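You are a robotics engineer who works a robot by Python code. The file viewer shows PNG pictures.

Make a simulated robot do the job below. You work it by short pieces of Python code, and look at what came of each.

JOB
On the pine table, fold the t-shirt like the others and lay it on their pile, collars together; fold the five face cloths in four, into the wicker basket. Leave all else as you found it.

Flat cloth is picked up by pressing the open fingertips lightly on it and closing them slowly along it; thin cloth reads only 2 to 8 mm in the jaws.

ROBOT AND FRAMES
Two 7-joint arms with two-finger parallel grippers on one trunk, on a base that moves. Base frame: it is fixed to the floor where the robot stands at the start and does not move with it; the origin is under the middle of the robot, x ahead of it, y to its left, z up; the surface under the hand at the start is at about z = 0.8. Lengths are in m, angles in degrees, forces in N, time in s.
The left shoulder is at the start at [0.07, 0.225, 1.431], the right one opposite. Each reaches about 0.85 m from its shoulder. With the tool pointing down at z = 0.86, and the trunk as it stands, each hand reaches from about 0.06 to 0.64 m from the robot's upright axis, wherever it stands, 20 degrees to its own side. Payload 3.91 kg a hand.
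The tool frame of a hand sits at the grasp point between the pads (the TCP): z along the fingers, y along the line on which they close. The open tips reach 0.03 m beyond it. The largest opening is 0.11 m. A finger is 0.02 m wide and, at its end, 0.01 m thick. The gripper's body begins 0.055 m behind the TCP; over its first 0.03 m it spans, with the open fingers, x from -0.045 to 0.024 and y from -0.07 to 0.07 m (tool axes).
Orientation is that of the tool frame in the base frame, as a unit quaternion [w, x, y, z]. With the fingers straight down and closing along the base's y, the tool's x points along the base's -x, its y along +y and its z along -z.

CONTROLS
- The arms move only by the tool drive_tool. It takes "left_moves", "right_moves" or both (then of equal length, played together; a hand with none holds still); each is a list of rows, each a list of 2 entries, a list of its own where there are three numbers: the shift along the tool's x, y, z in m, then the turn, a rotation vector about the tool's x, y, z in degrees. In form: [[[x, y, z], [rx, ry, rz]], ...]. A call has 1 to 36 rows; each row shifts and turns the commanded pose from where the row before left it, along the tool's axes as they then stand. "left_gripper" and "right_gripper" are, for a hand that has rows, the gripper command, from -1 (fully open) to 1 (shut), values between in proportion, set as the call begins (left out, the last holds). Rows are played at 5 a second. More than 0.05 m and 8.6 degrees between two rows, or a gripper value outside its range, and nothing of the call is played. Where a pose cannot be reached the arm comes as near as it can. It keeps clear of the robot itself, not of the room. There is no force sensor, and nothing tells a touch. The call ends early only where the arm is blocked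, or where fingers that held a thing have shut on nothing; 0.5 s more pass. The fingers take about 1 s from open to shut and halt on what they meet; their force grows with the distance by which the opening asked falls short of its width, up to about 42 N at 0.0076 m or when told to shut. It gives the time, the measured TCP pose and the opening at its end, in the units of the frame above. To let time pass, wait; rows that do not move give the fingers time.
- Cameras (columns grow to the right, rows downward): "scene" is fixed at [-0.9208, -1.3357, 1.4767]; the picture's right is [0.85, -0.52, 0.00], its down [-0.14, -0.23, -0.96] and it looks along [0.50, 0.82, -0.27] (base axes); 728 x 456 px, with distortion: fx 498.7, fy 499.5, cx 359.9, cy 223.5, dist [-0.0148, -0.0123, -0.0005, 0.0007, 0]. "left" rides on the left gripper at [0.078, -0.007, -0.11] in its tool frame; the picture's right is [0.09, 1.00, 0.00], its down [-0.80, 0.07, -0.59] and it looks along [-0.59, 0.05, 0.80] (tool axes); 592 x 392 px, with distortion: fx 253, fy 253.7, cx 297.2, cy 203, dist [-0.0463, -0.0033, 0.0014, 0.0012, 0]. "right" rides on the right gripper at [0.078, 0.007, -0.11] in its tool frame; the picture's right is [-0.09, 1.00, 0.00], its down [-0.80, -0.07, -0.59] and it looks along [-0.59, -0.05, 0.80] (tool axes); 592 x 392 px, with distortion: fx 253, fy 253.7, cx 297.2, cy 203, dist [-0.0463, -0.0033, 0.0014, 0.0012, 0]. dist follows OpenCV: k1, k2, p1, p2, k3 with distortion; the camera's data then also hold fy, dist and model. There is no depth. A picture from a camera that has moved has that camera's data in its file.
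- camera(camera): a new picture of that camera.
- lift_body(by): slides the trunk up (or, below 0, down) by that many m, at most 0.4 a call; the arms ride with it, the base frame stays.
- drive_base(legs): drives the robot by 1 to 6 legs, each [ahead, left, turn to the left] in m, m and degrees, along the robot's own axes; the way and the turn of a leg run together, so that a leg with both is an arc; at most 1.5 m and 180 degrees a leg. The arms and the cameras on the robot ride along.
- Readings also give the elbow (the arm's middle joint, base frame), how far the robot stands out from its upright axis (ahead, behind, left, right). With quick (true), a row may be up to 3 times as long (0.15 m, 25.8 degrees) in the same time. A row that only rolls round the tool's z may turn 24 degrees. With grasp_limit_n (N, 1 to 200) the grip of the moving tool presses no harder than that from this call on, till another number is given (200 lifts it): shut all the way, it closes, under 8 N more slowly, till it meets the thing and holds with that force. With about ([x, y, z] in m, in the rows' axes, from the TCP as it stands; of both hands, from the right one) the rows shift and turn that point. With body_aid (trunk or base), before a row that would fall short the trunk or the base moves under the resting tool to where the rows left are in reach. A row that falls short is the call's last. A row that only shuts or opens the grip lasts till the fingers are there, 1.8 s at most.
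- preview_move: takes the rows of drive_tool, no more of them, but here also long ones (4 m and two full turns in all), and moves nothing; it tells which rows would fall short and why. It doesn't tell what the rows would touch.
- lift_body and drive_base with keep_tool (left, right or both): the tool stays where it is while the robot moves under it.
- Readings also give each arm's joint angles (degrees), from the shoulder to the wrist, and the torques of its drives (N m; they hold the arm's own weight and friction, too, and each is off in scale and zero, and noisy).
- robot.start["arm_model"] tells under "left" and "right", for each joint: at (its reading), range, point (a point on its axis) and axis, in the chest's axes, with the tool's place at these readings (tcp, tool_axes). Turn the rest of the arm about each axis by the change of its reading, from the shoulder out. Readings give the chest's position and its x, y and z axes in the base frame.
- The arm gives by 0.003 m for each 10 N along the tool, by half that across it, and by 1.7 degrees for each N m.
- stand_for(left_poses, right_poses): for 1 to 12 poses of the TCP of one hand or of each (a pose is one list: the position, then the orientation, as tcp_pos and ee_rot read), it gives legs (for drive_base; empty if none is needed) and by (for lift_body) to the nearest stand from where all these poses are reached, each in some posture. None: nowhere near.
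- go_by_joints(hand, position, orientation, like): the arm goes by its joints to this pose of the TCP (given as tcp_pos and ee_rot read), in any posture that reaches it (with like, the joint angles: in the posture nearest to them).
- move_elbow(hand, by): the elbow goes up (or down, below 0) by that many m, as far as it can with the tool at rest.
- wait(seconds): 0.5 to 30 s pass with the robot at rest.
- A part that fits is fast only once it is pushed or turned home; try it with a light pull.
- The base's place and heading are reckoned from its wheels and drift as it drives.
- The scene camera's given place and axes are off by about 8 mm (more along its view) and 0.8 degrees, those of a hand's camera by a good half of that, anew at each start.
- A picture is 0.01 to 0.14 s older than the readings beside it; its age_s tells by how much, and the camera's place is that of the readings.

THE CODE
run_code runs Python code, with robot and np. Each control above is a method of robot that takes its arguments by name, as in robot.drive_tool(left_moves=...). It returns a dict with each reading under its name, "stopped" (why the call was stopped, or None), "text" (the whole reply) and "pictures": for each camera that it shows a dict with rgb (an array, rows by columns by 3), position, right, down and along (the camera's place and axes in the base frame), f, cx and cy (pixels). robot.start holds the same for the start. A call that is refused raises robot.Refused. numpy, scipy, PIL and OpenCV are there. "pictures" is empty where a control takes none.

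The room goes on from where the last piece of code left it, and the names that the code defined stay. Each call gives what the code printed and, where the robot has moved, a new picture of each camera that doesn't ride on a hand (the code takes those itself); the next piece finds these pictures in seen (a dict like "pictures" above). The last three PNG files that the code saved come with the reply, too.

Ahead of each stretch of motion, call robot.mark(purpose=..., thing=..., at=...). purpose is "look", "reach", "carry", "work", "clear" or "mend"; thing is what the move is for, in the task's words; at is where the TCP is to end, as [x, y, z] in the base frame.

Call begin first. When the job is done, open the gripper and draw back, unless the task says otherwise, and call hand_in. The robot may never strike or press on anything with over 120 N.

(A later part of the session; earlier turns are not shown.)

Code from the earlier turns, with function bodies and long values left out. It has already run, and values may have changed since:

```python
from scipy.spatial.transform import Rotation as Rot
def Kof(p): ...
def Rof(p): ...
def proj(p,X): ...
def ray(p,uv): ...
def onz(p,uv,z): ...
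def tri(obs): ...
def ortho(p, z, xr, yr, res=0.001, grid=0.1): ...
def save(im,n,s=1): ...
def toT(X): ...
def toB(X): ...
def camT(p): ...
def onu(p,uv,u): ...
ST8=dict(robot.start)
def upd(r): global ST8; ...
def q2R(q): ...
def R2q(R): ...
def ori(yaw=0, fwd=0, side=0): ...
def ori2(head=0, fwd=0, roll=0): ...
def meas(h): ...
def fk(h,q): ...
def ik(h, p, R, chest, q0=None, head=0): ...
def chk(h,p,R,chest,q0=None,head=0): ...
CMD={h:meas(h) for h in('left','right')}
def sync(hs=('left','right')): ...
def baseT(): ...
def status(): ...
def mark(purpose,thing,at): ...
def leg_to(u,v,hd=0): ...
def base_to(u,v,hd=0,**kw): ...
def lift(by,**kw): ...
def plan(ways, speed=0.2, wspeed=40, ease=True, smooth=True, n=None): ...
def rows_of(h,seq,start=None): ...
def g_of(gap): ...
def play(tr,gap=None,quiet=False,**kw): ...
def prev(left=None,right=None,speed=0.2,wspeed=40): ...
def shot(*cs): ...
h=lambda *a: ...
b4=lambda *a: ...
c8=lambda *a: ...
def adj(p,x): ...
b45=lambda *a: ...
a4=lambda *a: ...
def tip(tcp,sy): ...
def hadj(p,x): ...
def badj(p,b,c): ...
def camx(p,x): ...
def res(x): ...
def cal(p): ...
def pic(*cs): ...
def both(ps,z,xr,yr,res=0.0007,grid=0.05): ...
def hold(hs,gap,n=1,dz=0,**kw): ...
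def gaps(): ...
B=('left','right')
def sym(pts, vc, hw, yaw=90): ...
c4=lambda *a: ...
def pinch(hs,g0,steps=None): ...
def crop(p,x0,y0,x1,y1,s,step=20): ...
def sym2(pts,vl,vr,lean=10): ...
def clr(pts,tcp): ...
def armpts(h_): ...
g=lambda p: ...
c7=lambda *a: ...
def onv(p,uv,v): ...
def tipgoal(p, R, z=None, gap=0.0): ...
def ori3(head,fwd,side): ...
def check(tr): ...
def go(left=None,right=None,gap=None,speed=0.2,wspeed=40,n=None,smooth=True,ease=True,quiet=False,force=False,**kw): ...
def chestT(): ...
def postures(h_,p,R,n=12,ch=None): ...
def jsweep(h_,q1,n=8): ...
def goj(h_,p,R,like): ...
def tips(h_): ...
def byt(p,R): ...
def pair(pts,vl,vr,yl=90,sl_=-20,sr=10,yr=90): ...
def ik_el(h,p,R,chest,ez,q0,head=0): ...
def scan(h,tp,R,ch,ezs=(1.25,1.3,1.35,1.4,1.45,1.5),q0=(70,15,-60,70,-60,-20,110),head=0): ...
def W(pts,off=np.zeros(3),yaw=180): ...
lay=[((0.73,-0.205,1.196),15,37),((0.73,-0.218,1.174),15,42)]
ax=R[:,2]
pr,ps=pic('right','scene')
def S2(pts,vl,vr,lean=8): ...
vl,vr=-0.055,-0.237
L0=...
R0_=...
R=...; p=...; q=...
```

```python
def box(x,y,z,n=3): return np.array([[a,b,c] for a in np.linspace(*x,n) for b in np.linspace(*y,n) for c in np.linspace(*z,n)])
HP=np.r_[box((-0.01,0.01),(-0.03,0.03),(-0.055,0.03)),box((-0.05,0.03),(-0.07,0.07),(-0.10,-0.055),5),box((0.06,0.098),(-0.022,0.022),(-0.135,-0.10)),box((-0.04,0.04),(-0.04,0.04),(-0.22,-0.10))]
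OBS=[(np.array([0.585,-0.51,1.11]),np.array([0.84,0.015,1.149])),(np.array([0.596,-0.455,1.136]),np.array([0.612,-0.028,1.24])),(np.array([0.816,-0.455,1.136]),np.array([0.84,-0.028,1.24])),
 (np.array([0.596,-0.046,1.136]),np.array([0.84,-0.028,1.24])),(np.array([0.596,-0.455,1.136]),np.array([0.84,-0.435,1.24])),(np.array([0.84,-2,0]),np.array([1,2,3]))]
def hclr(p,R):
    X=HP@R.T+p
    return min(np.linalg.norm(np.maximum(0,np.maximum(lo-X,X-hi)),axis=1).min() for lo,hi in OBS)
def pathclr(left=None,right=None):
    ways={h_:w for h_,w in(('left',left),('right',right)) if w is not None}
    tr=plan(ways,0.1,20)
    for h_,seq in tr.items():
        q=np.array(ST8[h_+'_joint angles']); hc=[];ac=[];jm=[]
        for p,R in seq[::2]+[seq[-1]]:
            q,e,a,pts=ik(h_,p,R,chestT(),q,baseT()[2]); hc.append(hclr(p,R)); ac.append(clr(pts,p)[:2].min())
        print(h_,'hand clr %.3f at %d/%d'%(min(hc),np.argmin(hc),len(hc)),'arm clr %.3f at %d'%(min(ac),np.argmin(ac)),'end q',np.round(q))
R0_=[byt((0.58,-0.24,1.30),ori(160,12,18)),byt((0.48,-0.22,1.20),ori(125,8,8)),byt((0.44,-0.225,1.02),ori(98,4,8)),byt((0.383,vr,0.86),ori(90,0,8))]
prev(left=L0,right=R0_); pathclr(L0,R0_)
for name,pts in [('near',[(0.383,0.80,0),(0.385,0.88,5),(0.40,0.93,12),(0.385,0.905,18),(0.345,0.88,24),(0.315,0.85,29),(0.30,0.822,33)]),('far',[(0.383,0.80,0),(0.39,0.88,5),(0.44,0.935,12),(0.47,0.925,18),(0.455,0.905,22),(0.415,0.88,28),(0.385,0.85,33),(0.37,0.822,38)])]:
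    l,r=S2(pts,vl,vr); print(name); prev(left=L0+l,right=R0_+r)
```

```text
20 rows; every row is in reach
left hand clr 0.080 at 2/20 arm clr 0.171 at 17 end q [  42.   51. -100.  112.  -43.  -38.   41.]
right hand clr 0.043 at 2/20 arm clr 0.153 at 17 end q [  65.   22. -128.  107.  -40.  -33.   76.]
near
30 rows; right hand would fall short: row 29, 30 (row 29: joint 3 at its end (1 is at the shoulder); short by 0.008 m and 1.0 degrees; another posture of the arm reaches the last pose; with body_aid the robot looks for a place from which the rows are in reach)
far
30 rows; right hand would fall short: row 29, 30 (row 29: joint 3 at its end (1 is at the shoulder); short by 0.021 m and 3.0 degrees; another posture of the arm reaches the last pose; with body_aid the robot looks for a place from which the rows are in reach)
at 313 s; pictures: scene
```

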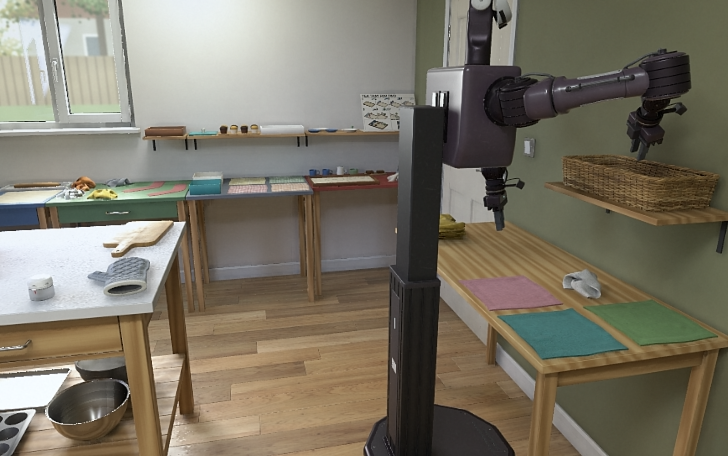

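```python
for name,pts in [('a',[(0.383,0.80,0),(0.39,0.88,4),(0.45,0.935,12),(0.485,0.925,16),(0.475,0.905,19),(0.435,0.88,24),(0.405,0.85,28),(0.39,0.822,32)]),('b',[(0.383,0.80,0),(0.385,0.88,3),(0.40,0.93,8),(0.39,0.905,14),(0.35,0.88,19),(0.32,0.85,24),(0.305,0.822,27)])]:
    l,r=S2(pts,vl,vr); print(name); prev(left=L0+l,right=R0_+r); pathclr(L0+l,R0_+r)
```

```text
a
30 rows; every row is in reach
left hand clr 0.076 at 27/33 arm clr 0.152 at 27 end q [  36.   41. -133.  102.   47.  -51.   -5.]
right hand clr 0.041 at 2/33 arm clr 0.143 at 30 end q [  49.   16. -145.   99.   24.  -71.   34.]
b
30 rows; right hand would fall short: row 29, 30 (row 29: joint 3 at its end (1 is at the shoulder); short by 0.005 m and 1.0 degrees; another posture of the arm reaches the last pose; with body_aid the robot looks for a place from which the rows are in reach)
left hand clr 0.080 at 3/32 arm clr 0.172 at 18 end q [  30.   39. -139.  104.   57.  -52.  -11.]
right hand clr 0.041 at 2/32 arm clr 0.148 at 28 end q [  49.    4. -145.  102.  -28.  -77.   88.]
at 313 s; pictures: scene
```

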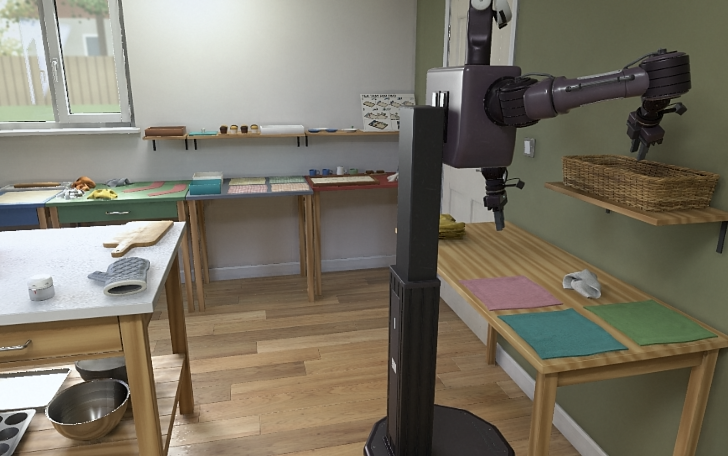

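```python
mark('reach','pink face cloth',(0.383,-0.146,0.83))
go(left=L0,right=R0_,gap=0.042,speed=0.2)
print(clr(*armpts('right')),clr(*armpts('left')))
pl,pr,ps=pic('left','right','scene')
a=ortho(pl,0.802,(0.22,0.56),(-0.33,0.04),0.0005,0.05); b=ortho(pr,0.802,(0.22,0.56),(-0.33,0.04),0.0005,0.05)
save(np.concatenate([a,b],1),'o.png')
```

```text
t 318.2 stopped None base [ 0.143 -0.195  0.9  ] chest z 1.4328
  left [ 0.3838 -0.0524  0.8903] d [ 0.8 -1.6  0.6] ang 0.3 gap 0.0425 q [41.5, 50.9, -99.8, 112.0, -42.8, -38.7, 41.6] tq [8.84, 3.75, 5.21, 5.88, 0.11, 0.2, 0.03] elb [0.34 0.25 1.28]
  right [ 0.3833 -0.2419  0.8897] d [ 0.3 -0.7 -0. ] ang 0.2 gap 0.0418 q [65.4, 22.2, -127.6, 107.1, -39.9, -33.2, 75.3] tq [8.63, -0.33, 6.34, 5.19, 0.26, 0.13, 0.06] elb [ 0.47 -0.52  1.3 ]
[0.157 0.165 0.207 0.221] [0.173 0.173 0.206 0.221]
at 318 s; pictures: scene, o.png
```

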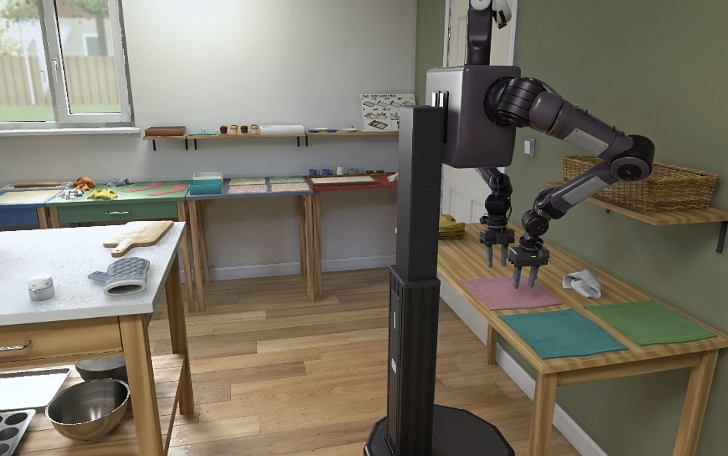

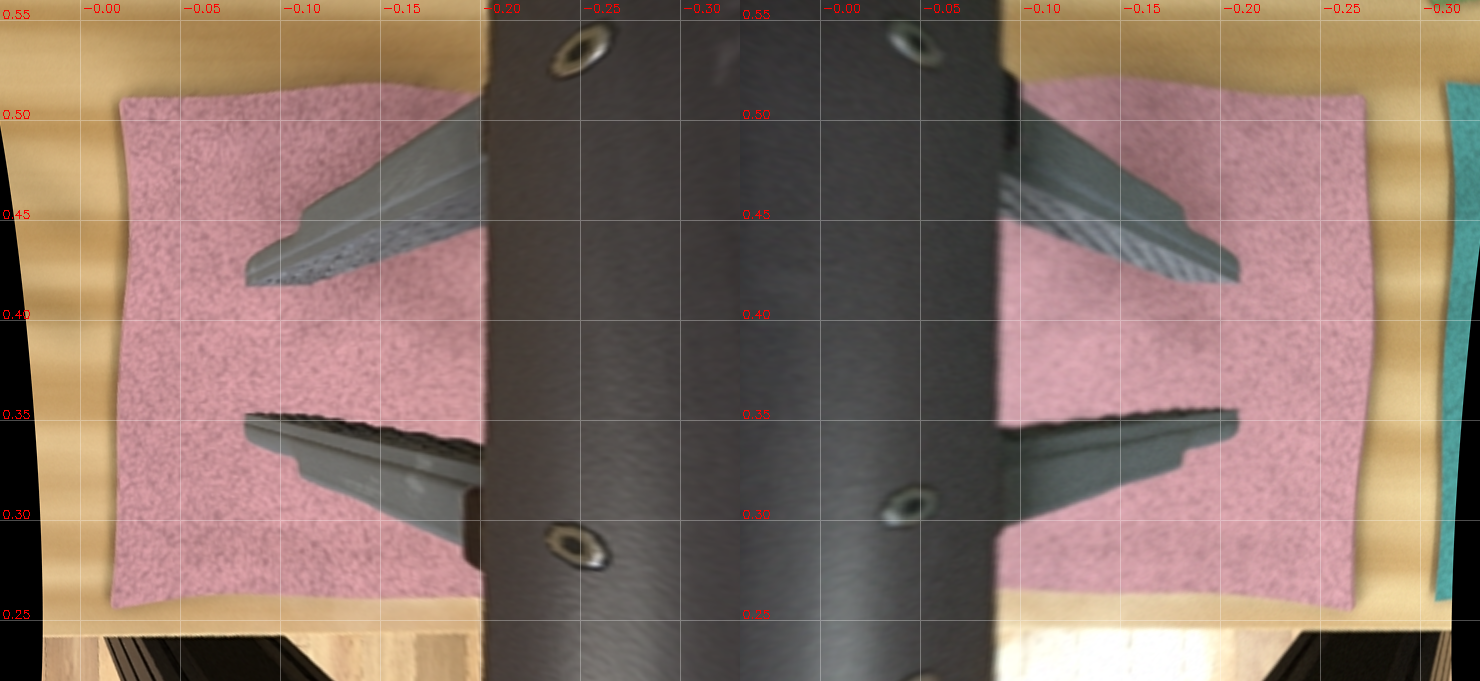

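```python
def mid_pinch(ul,vl,ur,vr,lean=8,z=0.801,hd=0):
    Z=Rot.from_euler('z',hd,degrees=True).as_matrix()
    Rl,Rr=Z@ori(-90,0,-lean),Z@ori(90,0,lean)
    go(left=[(tipgoal((ul,vl),Rl,z,0.042),Rl)],right=[(tipgoal((ur,vr),Rr,z,0.042),Rr)],speed=0.08)
def close_steps(hs,steps=(0.031,0.021,0.013,0.0)):
    for g in steps: hold(hs,g)
    status()
vl,vr=-0.057,-0.239
mid_pinch(0.385,vl,0.3855,vr)
mark('work','pink face cloth',(0.40,-0.148,0.85))
close_steps(B)
pl,pr,ps=pic('left','right','scene'); save(np.concatenate([pl['rgb'],pr['rgb']],1),'h.png',1.3)
```

```text
t 319.5 stopped None base [ 0.143 -0.195  0.9  ] chest z 1.4327
  left [ 0.3849 -0.0537  0.8345] d [-0.1 -0.9  2.4] ang 0.4 gap 0.0425 q [38.8, 45.5, -103.2, 100.7, -33.9, -35.6, 35.0] tq [7.4, 2.64, 3.95, 4.5, 0.36, 0.24, -0.02] elb [0.35 0.23 1.25]
  right [ 0.3864 -0.2434  0.8343] d [ 0.9 -0.2  2.2] ang 0.4 gap 0.0418 q [56.6, 22.0, -126.0, 95.9, -33.3, -32.2, 64.4] tq [6.34, -1.49, 4.61, 3.96, 0.09, 0.26, 0.05] elb [ 0.45 -0.51  1.27]
t 332.1 stopped None base [ 0.143 -0.195  0.9  ] chest z 1.4325
  left [ 0.3852 -0.0546  0.8345] d [ 0.2 -1.7  2.4] ang 0.3 gap 0.0053 q [38.8, 45.4, -103.1, 100.7, -34.1, -35.4, 35.0] tq [7.33, 3.5, 3.59, 4.38, -0.07, 0.12, 0.01] elb [0.35 0.23 1.25]
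  right [ 0.386  -0.2429  0.8341] d [0.5 0.3 2. ] ang 0.3 gap 0.0042 q [56.5, 22.0, -125.9, 95.8, -33.5, -31.9, 64.2] tq [7.33, -0.29, 4.78, 2.85, 0.23, -0.08, 0.0] elb [ 0.45 -0.51  1.27]
at 332 s; pictures: scene, h.png
```

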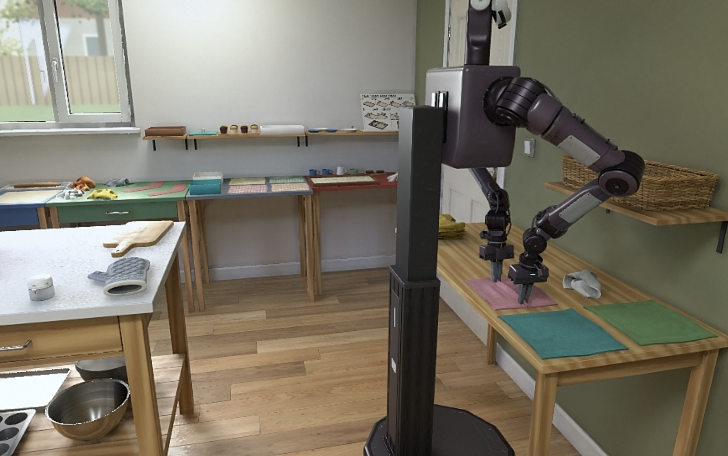

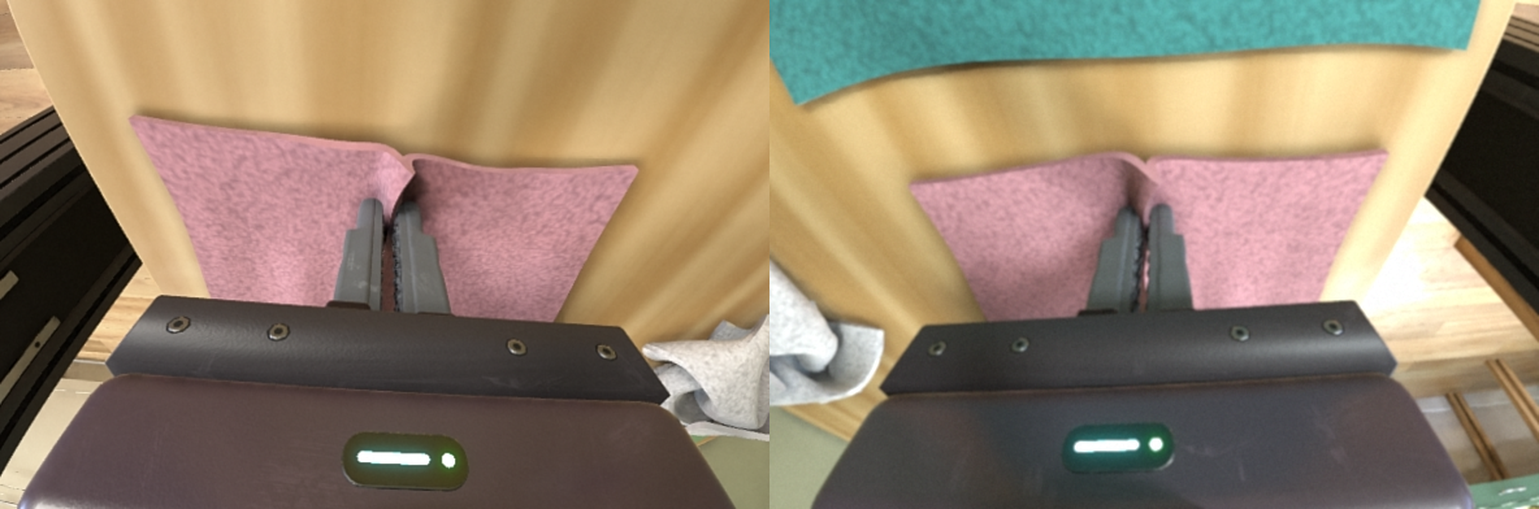

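```python
l,r=S2([(0.39,0.88,4),(0.43,0.935,10),(0.485,0.932,16)],vl,vr)
go(left=l,right=r,speed=0.12)
pl,pr,ps=pic('left','right','scene'); save(np.concatenate([pl['rgb'],pr['rgb']],1),'h.png',1.3); save(crop(ps,470,220,620,330,8),'s.png')
```

```text
t 335.2 stopped None base [ 0.143 -0.195  0.9  ] chest z 1.432
  left [ 0.4767 -0.0542  0.9611] d [-0.1 -1.3  0.5] ang 0.4 gap 0.0051 q [48.4, 55.1, -95.0, 119.8, -41.5, -46.1, 41.1] tq [9.56, 4.61, 6.07, 4.56, 0.45, -0.29, -0.04] elb [0.35 0.27 1.31]
  right [ 0.477 -0.244  0.961] d [ 0.3 -1.   0.4] ang 0.3 gap 0.0042 q [71.1, 29.2, -118.2, 114.3, -47.1, -44.0, 74.6] tq [9.35, 0.27, 6.99, 3.84, 0.1, -0.45, 0.02] elb [ 0.47 -0.55  1.34]
at 336 s; pictures: scene, h.png, s.png
```

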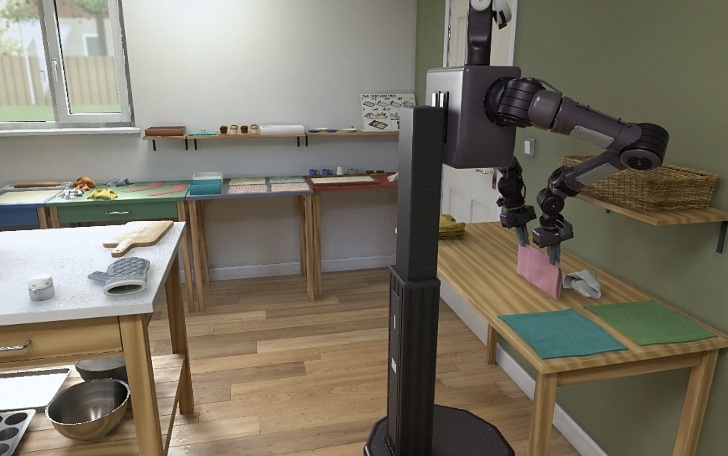

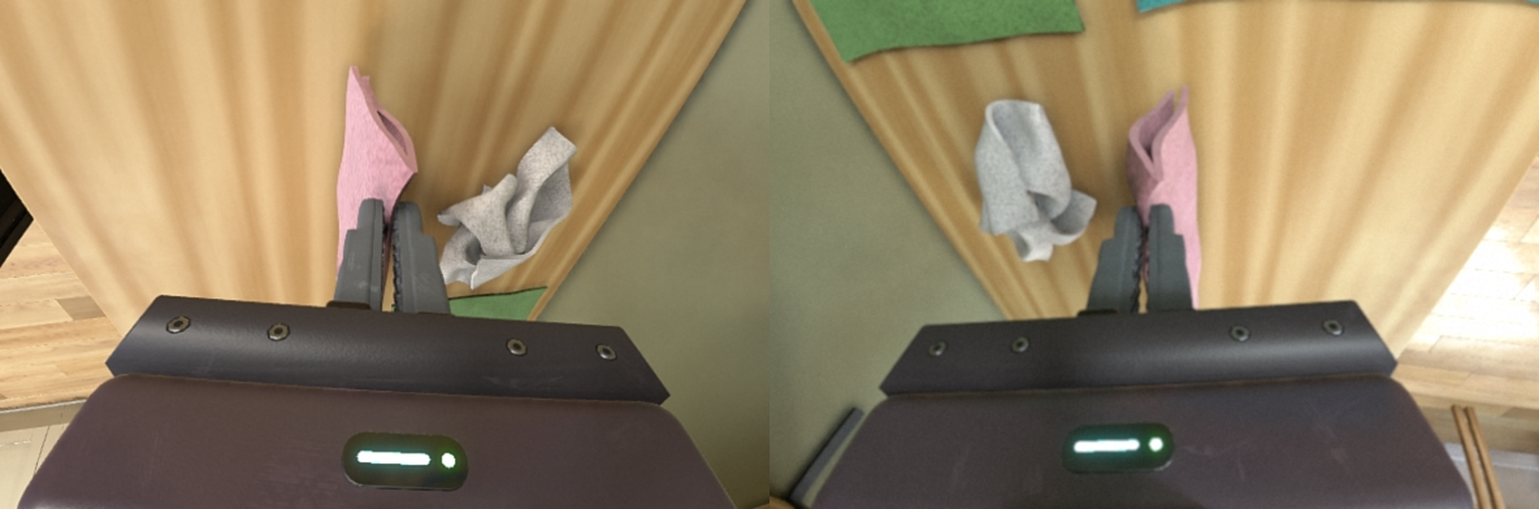

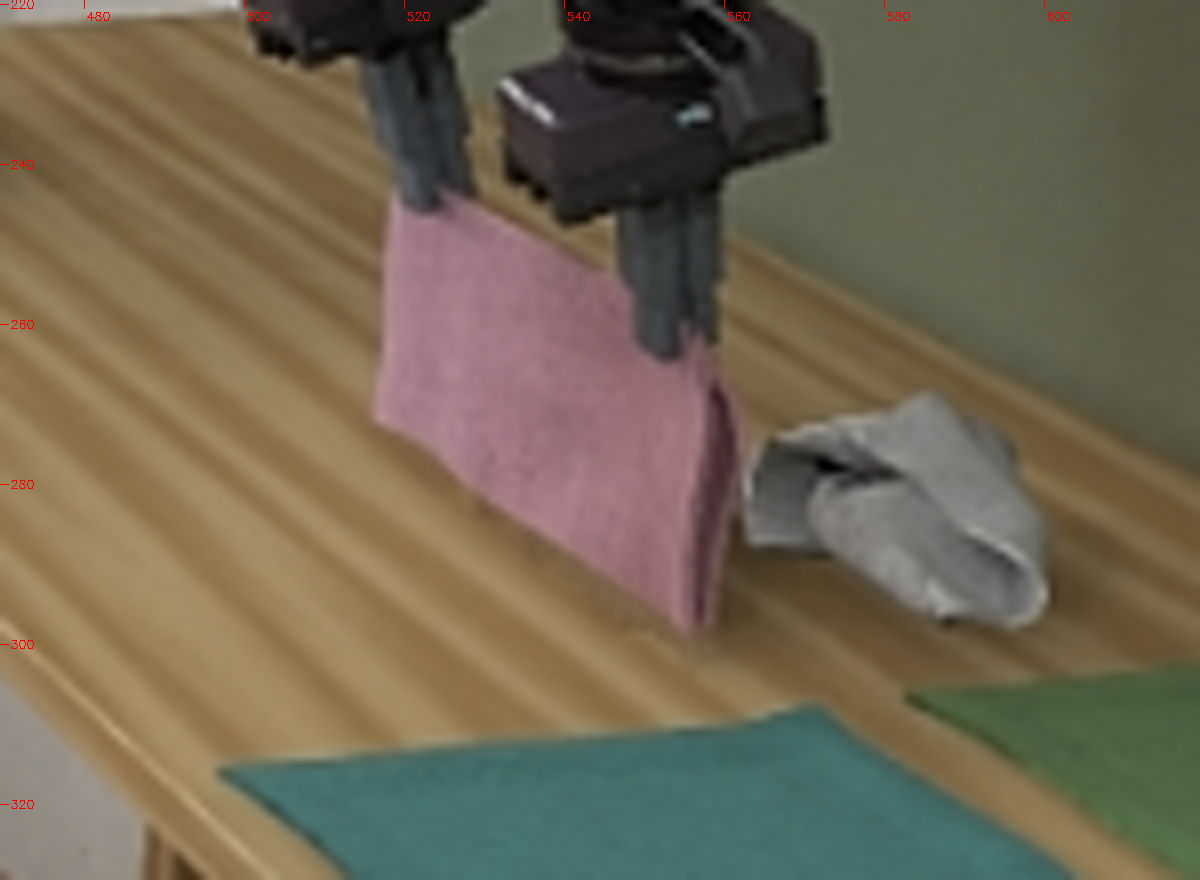

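```python
pts=[(0.478,0.913,17),(0.45,0.903,19),(0.415,0.882,23),(0.39,0.85,27),(0.378,0.819,30)]
l,r=S2(pts,vl,vr)
def back(w,d=0.03): return (w[0]-w[1][:,2]*d,w[1])
prev(left=l+[back(l[-1],0.04)],right=r+[back(r[-1],0.04)])
go(left=l,right=r,speed=0.1)
pl,pr,ps=pic('left','right','scene'); save(np.concatenate([pl['rgb'],pr['rgb']],1),'h.png',1.3); save(crop(ps,450,220,620,330,8),'s.png')
```

```text
6 rows; every row is in reach
t 338.4 stopped None base [ 0.143 -0.195  0.9  ] chest z 1.4322
  left [ 0.363 -0.055  0.845] d [ 0.  -1.6  0.3] ang 0.2 gap 0.0051 q [29.3, 44.0, -125.2, 103.3, 44.6, -48.9, -9.3] tq [4.91, 4.63, 2.03, 6.11, 0.88, -0.06, 0.03] elb [0.31 0.23 1.23]
  right [ 0.3629 -0.2434  0.8445] d [-0.1 -0.8 -0.2] ang 0.3 gap 0.0042 q [52.2, 13.9, -146.9, 100.5, 13.8, -70.5, 46.1] tq [6.21, -1.18, 3.76, 5.84, 0.51, -0.4, 0.04] elb [ 0.44 -0.48  1.24]
at 339 s; pictures: scene, h.png, s.png
```

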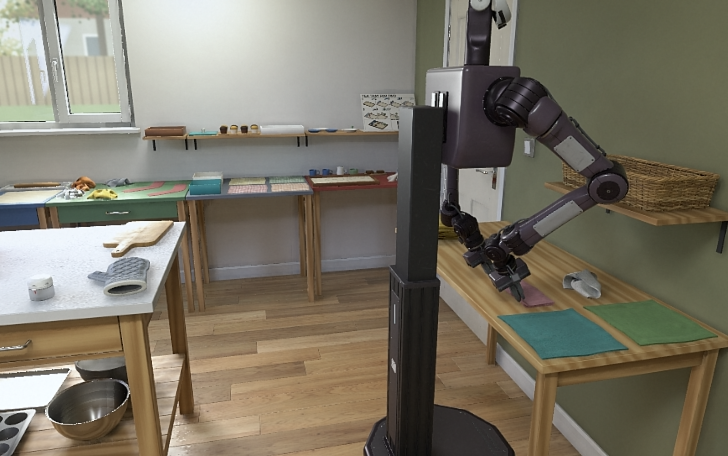

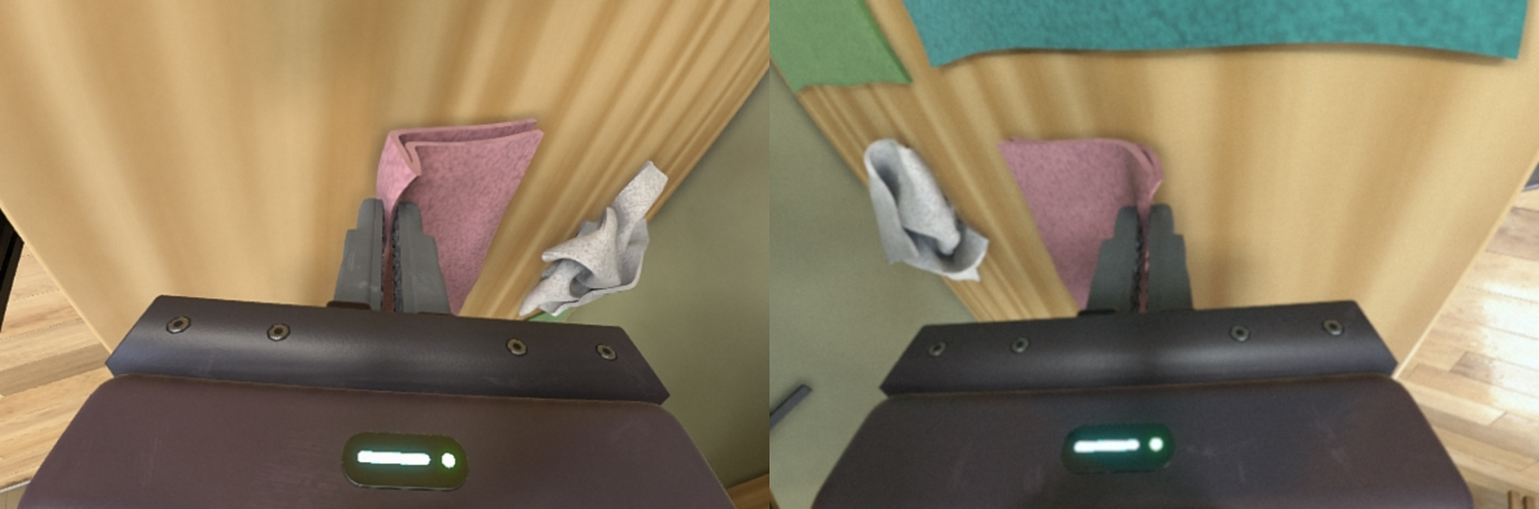

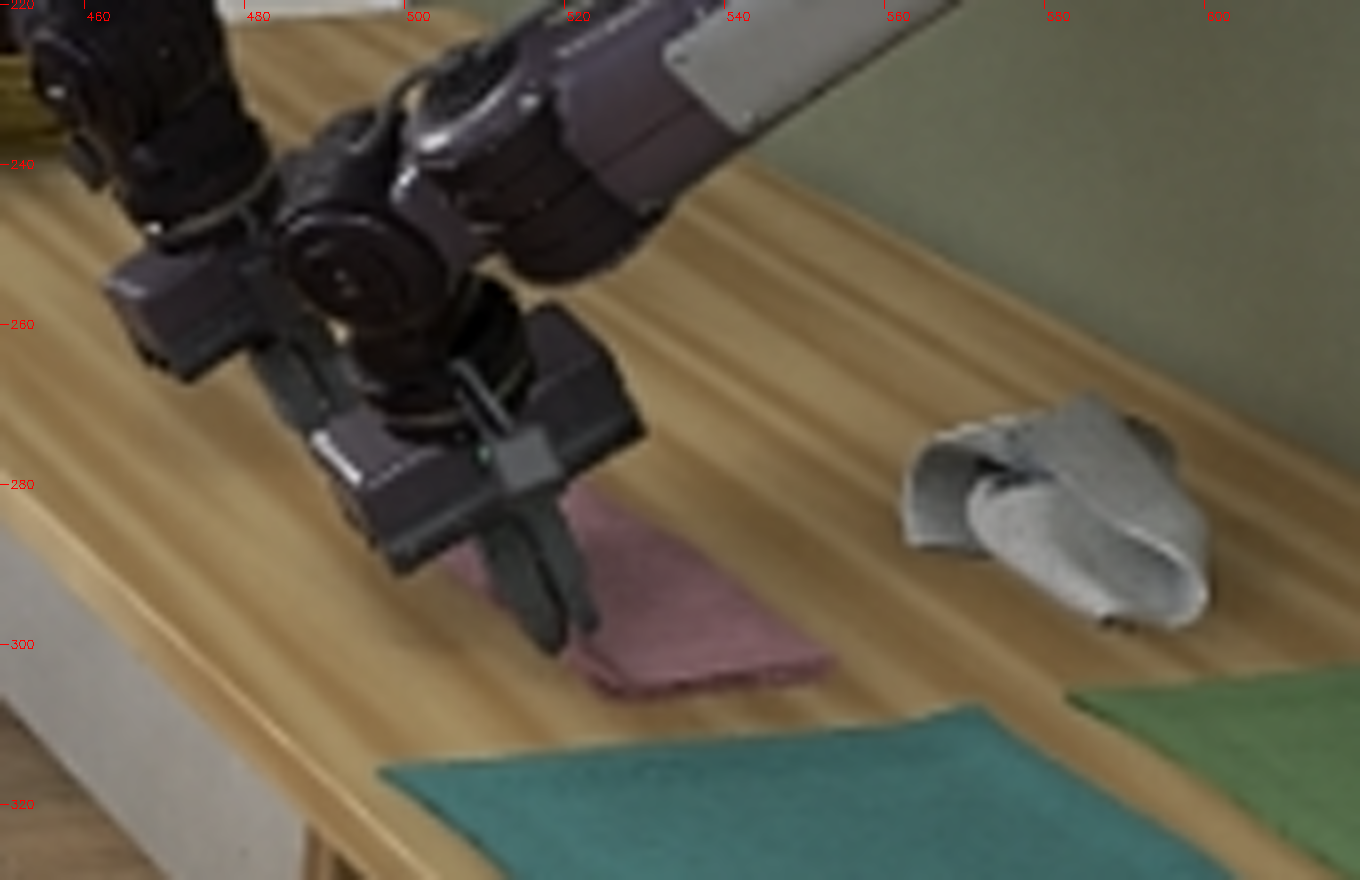

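```python
def Wl(pts): return [byt(np.array(p),ori(180,f,s)) for p,f,s in pts]
l1=[back(CMD['left'],0.04),byt((0.385,-0.085,0.90),ori(-125,20,-6)),byt((0.425,-0.148,0.875),ori(180,15,0))]
r1=[back(CMD['right'],0.04),byt((0.37,-0.33,0.90),ori(90,15,8)),byt((0.385,-0.525,0.88),ori(90,0,8))]
prev(left=l1,right=r1); pathclr(l1,r1)
lb=Wl([((0.43,-0.148,0.803),15,0),((0.43,-0.148,0.95),15,0),((0.475,-0.20,1.15),12,-5),((0.50,-0.27,1.33),20,-15),((0.60,-0.33,1.39),24,-25),((0.715,-0.385,1.36),20,-30),((0.728,-0.395,1.265),15,-30),((0.73,-0.36,1.238),15,-30),((0.73,-0.315,1.218),15,-33),((0.73,-0.28,1.174),15,-42)])
prev(left=l1+lb,right=r1+[r1[-1]]*len(lb)); pathclr(l1+lb)
```

```text
14 rows; every row is in reach
left hand clr 0.119 at 12/14 arm clr 0.174 at 13 end q [ 35.  30. -92. 105. -52. -66. -39.]
right hand clr 0.160 at 13/14 arm clr 0.182 at 0 end q [  57.   81. -117.  113.  -31.  -16.   20.]
47 rows; every row is in reach
left hand clr 0.003 at 46/47 arm clr 0.092 at 46 end q [ 90.  25. -99.  86. -37.   6. -21.]
at 339 s; pictures: scene
```

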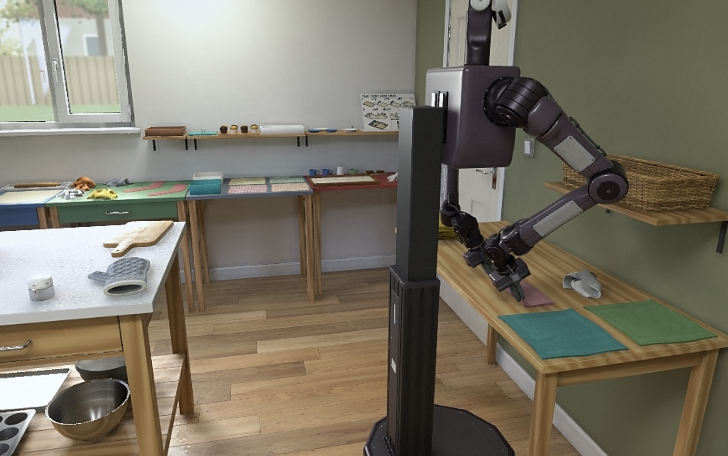

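```python
mark('clear','pink face cloth',(0.35,-0.15,0.88))
hold(B,0.026)
go(left=l1[:1],right=r1[:1],speed=0.1,quiet=True)
mark('reach','pink face cloth',(0.42,-0.148,0.835))
go(left=l1[1:],right=r1[1:],gap={'left':0.05,'right':0.042},speed=0.2)
pl,pr,ps=pic('left','right','scene')
a=ortho(pl,0.805,(0.30,0.56),(-0.33,0.04),0.0005,0.05); b=ortho(pr,0.802,(0.22,0.56),(-0.62,-0.25),0.0005,0.05)
save(a,'o.png',1.5); save(b,'o2.png',1.2); save(crop(ps,450,220,620,330,8),'s.png')
```

```text
t 344.3 stopped None base [ 0.143 -0.195  0.9  ] chest z 1.4323
  left [ 0.4171 -0.1489  0.904 ] d [-0.2 -0.9  0. ] ang 0.4 gap 0.0499 q [32.1, 30.7, -89.4, 106.0, -51.2, -67.7, -42.5] tq [8.21, -0.51, 5.28, 7.07, 0.25, -0.23, 0.05] elb [0.35 0.17 1.2 ]
  right [ 0.3852 -0.5309  0.9088] d [ 0.2 -1.8 -0.9] ang 0.4 gap 0.042 q [52.9, 82.1, -112.3, 112.7, -30.8, -16.4, 18.8] tq [3.97, 8.97, 4.73, 3.73, 0.11, 0.17, 0.02] elb [ 0.26 -0.71  1.39]
at 344 s; pictures: scene, o.png, o2.png, s.png
```

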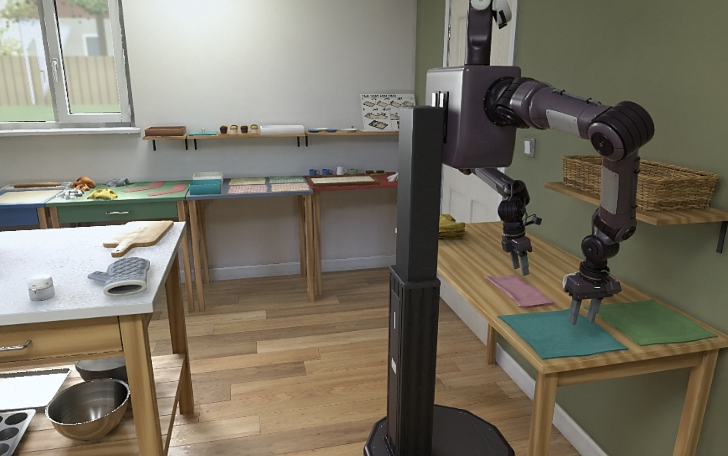

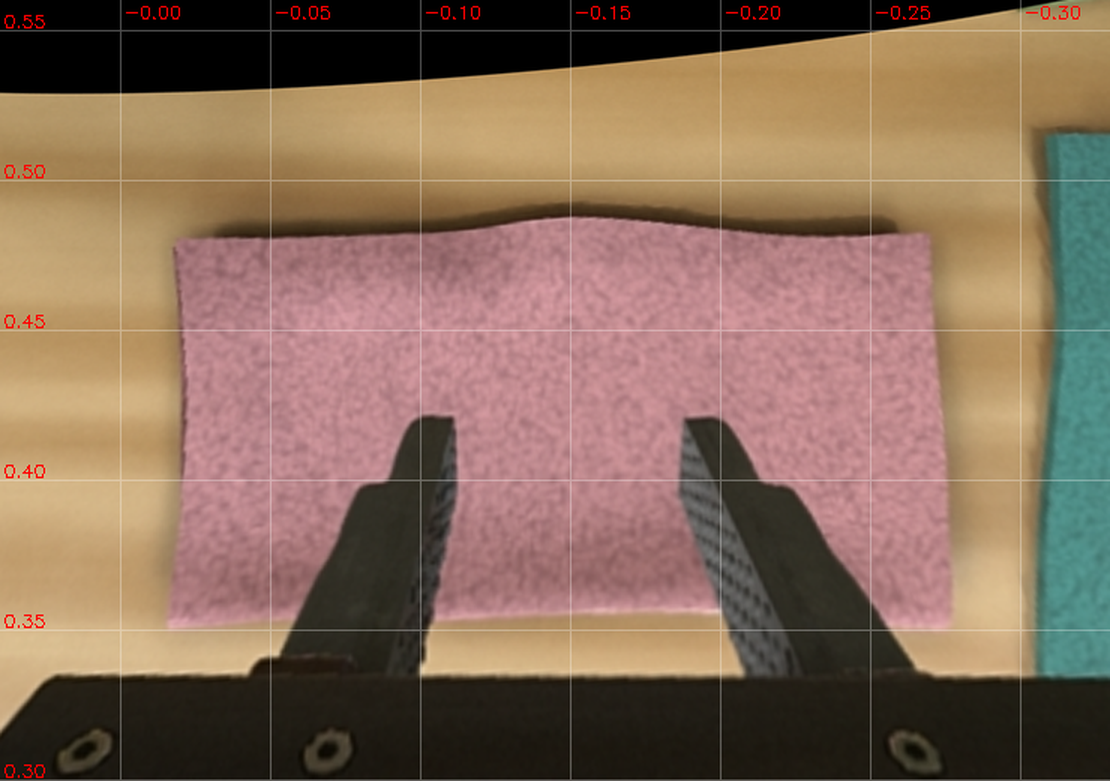

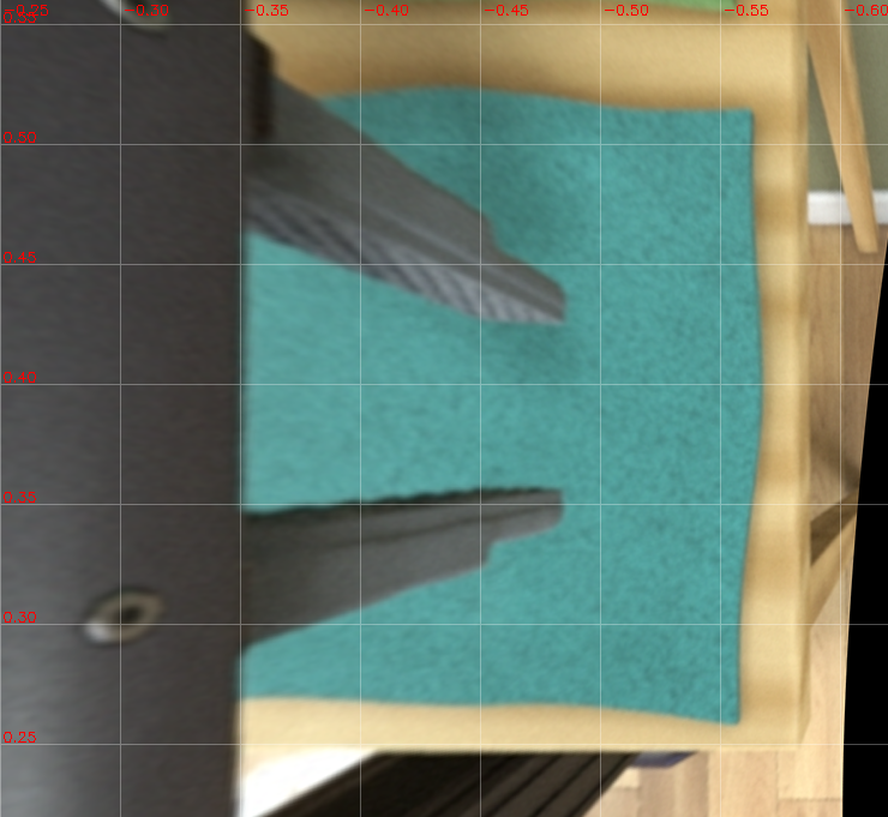

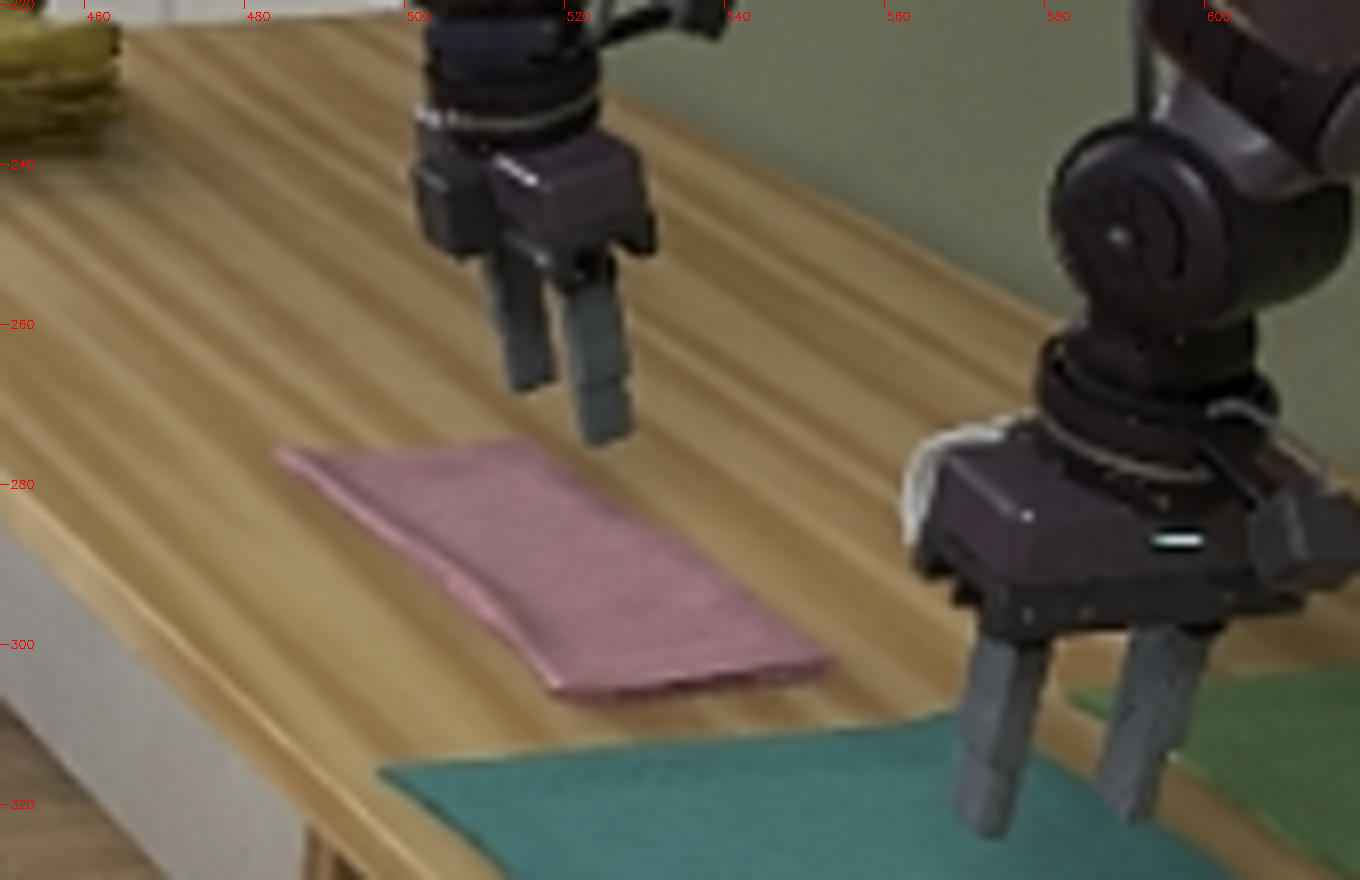

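```python
Rp=ori(180,15,0)
pg=tipgoal((0.425,-0.1455),Rp,0.8028,0.05)
go(left=[(pg,Rp)],speed=0.1)
mark('work','pink face cloth',pg)
close_steps(['left'],(0.04,0.028,0.016,0.0))
pl=pic('left'); save(pl['rgb'],'l.png',2)
```

```text
t 345.6 stopped None base [ 0.143 -0.195  0.9  ] chest z 1.4326
  left [ 0.4174 -0.1475  0.8371] d [ 0.2 -2.   2.7] ang 0.4 gap 0.0499 q [37.3, 26.8, -104.3, 94.3, -30.9, -59.5, -50.3] tq [7.77, 0.53, 3.56, 3.95, 0.08, 0.32, -0.03] elb [0.37 0.15 1.21]
  right [ 0.385  -0.5302  0.9088] d [ 0.  -1.1 -0.9] ang 0.5 gap 0.042 q [52.8, 81.9, -112.3, 112.6, -30.8, -16.4, 18.9] tq [3.7, 8.45, 4.9, 2.91, -0.02, 0.24, 0.08] elb [ 0.26 -0.71  1.39]
t 349.2 stopped None base [ 0.143 -0.195  0.9  ] chest z 1.4324
  left [ 0.4175 -0.1472  0.8373] d [ 0.3 -1.7  2.9] ang 0.3 gap 0.0086 q [37.6, 27.0, -104.9, 94.6, -30.2, -59.4, -50.6] tq [7.39, 1.44, 2.88, 3.92, 0.08, 0.3, 0.01] elb [0.37 0.15 1.21]
  right [ 0.3853 -0.5306  0.9087] d [ 0.3 -1.4 -1. ] ang 0.4 gap 0.042 q [52.9, 81.9, -112.3, 112.7, -30.9, -16.4, 18.9] tq [4.13, 8.26, 5.0, 3.28, 0.06, 0.17, 0.03] elb [ 0.26 -0.71  1.39]
at 349 s; pictures: scene, l.png
```

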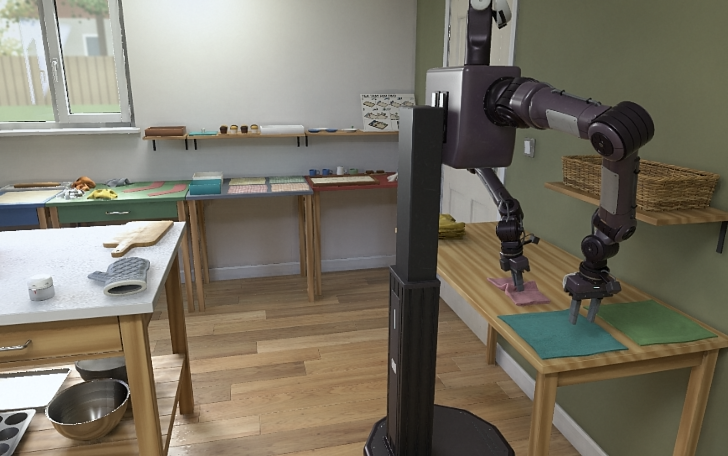

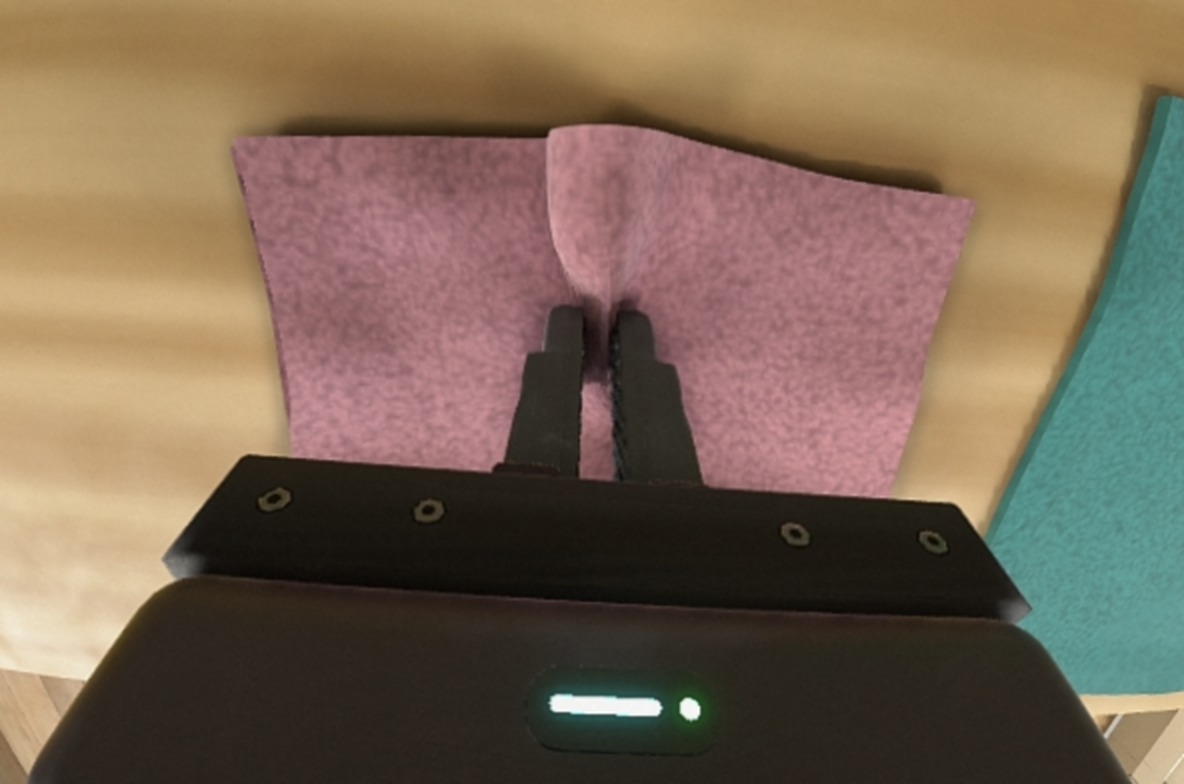

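```python
mark('carry','pink face cloth',(0.72,-0.28,1.20))
la=Wl([((0.425,-0.146,0.93),15,0)])
lb=Wl([((0.47,-0.20,1.15),13,-5),((0.505,-0.27,1.35),20,-15),((0.60,-0.33,1.395),24,-25),((0.715,-0.375,1.37),19,-29)])
pathclr(la+lb); prev(left=la+lb)
go(left=la,speed=0.12,quiet=True)
go(left=lb,speed=0.2)
pl,ps=pic('left','scene'); save(pl['rgb'],'l.png',2); save(crop(ps,560,40,728,230,6),'s.png')
a=ortho(pl,1.235,(0.55,0.9),(-0.52,-0.05),0.0006,0.05); b=ortho(pl,1.15,(0.55,0.9),(-0.52,-0.05),0.0006,0.05)
save(np.concatenate([a,b],1),'o.png')
```

```text
left hand clr 0.074 at 8/22 arm clr 0.172 at 2 end q [116.  -1. -92.  68. -63.  15.  -8.]
21 rows; every row is in reach
Traceback (most recent call last):
  File "code116", line 6, in <module>
    go(left=lb,speed=0.2)
    ~~^^^^^^^^^^^^^^^^^^^
  File "code63", line 13, in go
    if not ok and not force: raise RuntimeError('preview: '+t)
                             ^^^^^^^^^^^^^^^^^^^^^^^^^^^^^^^^^
RuntimeError: preview: left hand would fall short: row 6, 7, 8, 9, 10, 11, 15, 17, 18 (row 6: joint 6 at its end (1 is at the shoulder); short by 0.019 m and 0.0 degrees; another posture of the arm reaches the last pose; with body_aid the robot looks for a place from which the rows are in reach)
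at 352 s; pictures: scene
```

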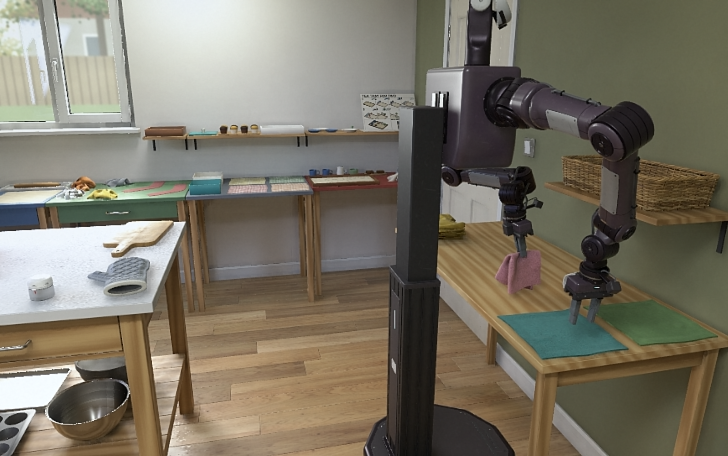

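```python
status()
pl,ps=pic('left','scene'); save(pl['rgb'],'l.png',2); save(crop(ps,460,180,600,310,7),'s.png')
p,R=CMD['left']
q=np.array(ST8['left_joint angles'])
for ez in np.arange(1.14,1.40,0.03):
    q,e,pts=ik_el('left',p,R,chestT(),ez,q,baseT()[2]); print(np.round(pts[3],2),np.round(q),'%.3f'%e,clr(pts,p))
```

```text
t 351.0 stopped None base [ 0.143 -0.195  0.9  ] chest z 1.4314
  left [ 0.4169 -0.1469  0.9592] d [-0.3 -0.9  0.2] ang 0.3 gap 0.0084 q [15.8, 26.4, -63.5, 112.5, -83.7, -77.9, -31.5] tq [8.02, -1.0, 3.78, 6.93, 0.33, -0.29, -0.01] elb [0.29 0.15 1.17]
  right [ 0.3858 -0.5303  0.9088] d [ 0.8 -1.1 -0.9] ang 0.4 gap 0.042 q [53.0, 82.1, -112.2, 112.9, -31.1, -16.4, 19.0] tq [4.26, 8.55, 5.01, 3.28, 0.07, 0.19, 0.03] elb [ 0.26 -0.71  1.39]
[0.25 0.15 1.16] [  7.  28. -56. 114. -68. -81. -53.] 0.000 [0.179 0.179 0.204 0.201]
[0.3  0.15 1.17] [ 16.  27. -64. 112. -82. -77. -33.] 0.000 [0.167 0.167 0.204 0.201]
[0.36 0.15 1.2 ] [ 32.  28. -80. 112. -83. -69. -18.] 0.000 [0.167 0.167 0.204 0.201]
[0.4  0.15 1.23] [ 43.  27. -92. 113. -80. -62. -10.] 0.000 [0.173 0.173 0.204 0.201]
[0.43 0.14 1.26] [  53.   24. -103.  113.  -76.  -57.   -4.] 0.000 [0.178 0.178 0.204 0.201]
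[0.46 0.12 1.29] [  62.   21. -112.  114.  -71.  -52.    2.] 0.000 [0.178 0.184 0.204 0.201]
[0.48 0.1  1.32] [  69.   16. -120.  115.  -67.  -47.    7.] 0.000 [0.167 0.19  0.204 0.201]
[0.5  0.07 1.35] [  76.   11. -127.  115.  -62.  -43.   12.] 0.000 [0.163 0.197 0.204 0.201]
[0.51 0.04 1.38] [  83.    5. -134.  116.  -56.  -39.   17.] 0.000 [0.167 0.203 0.204 0.201]
at 354 s; pictures: l.png, s.png
```

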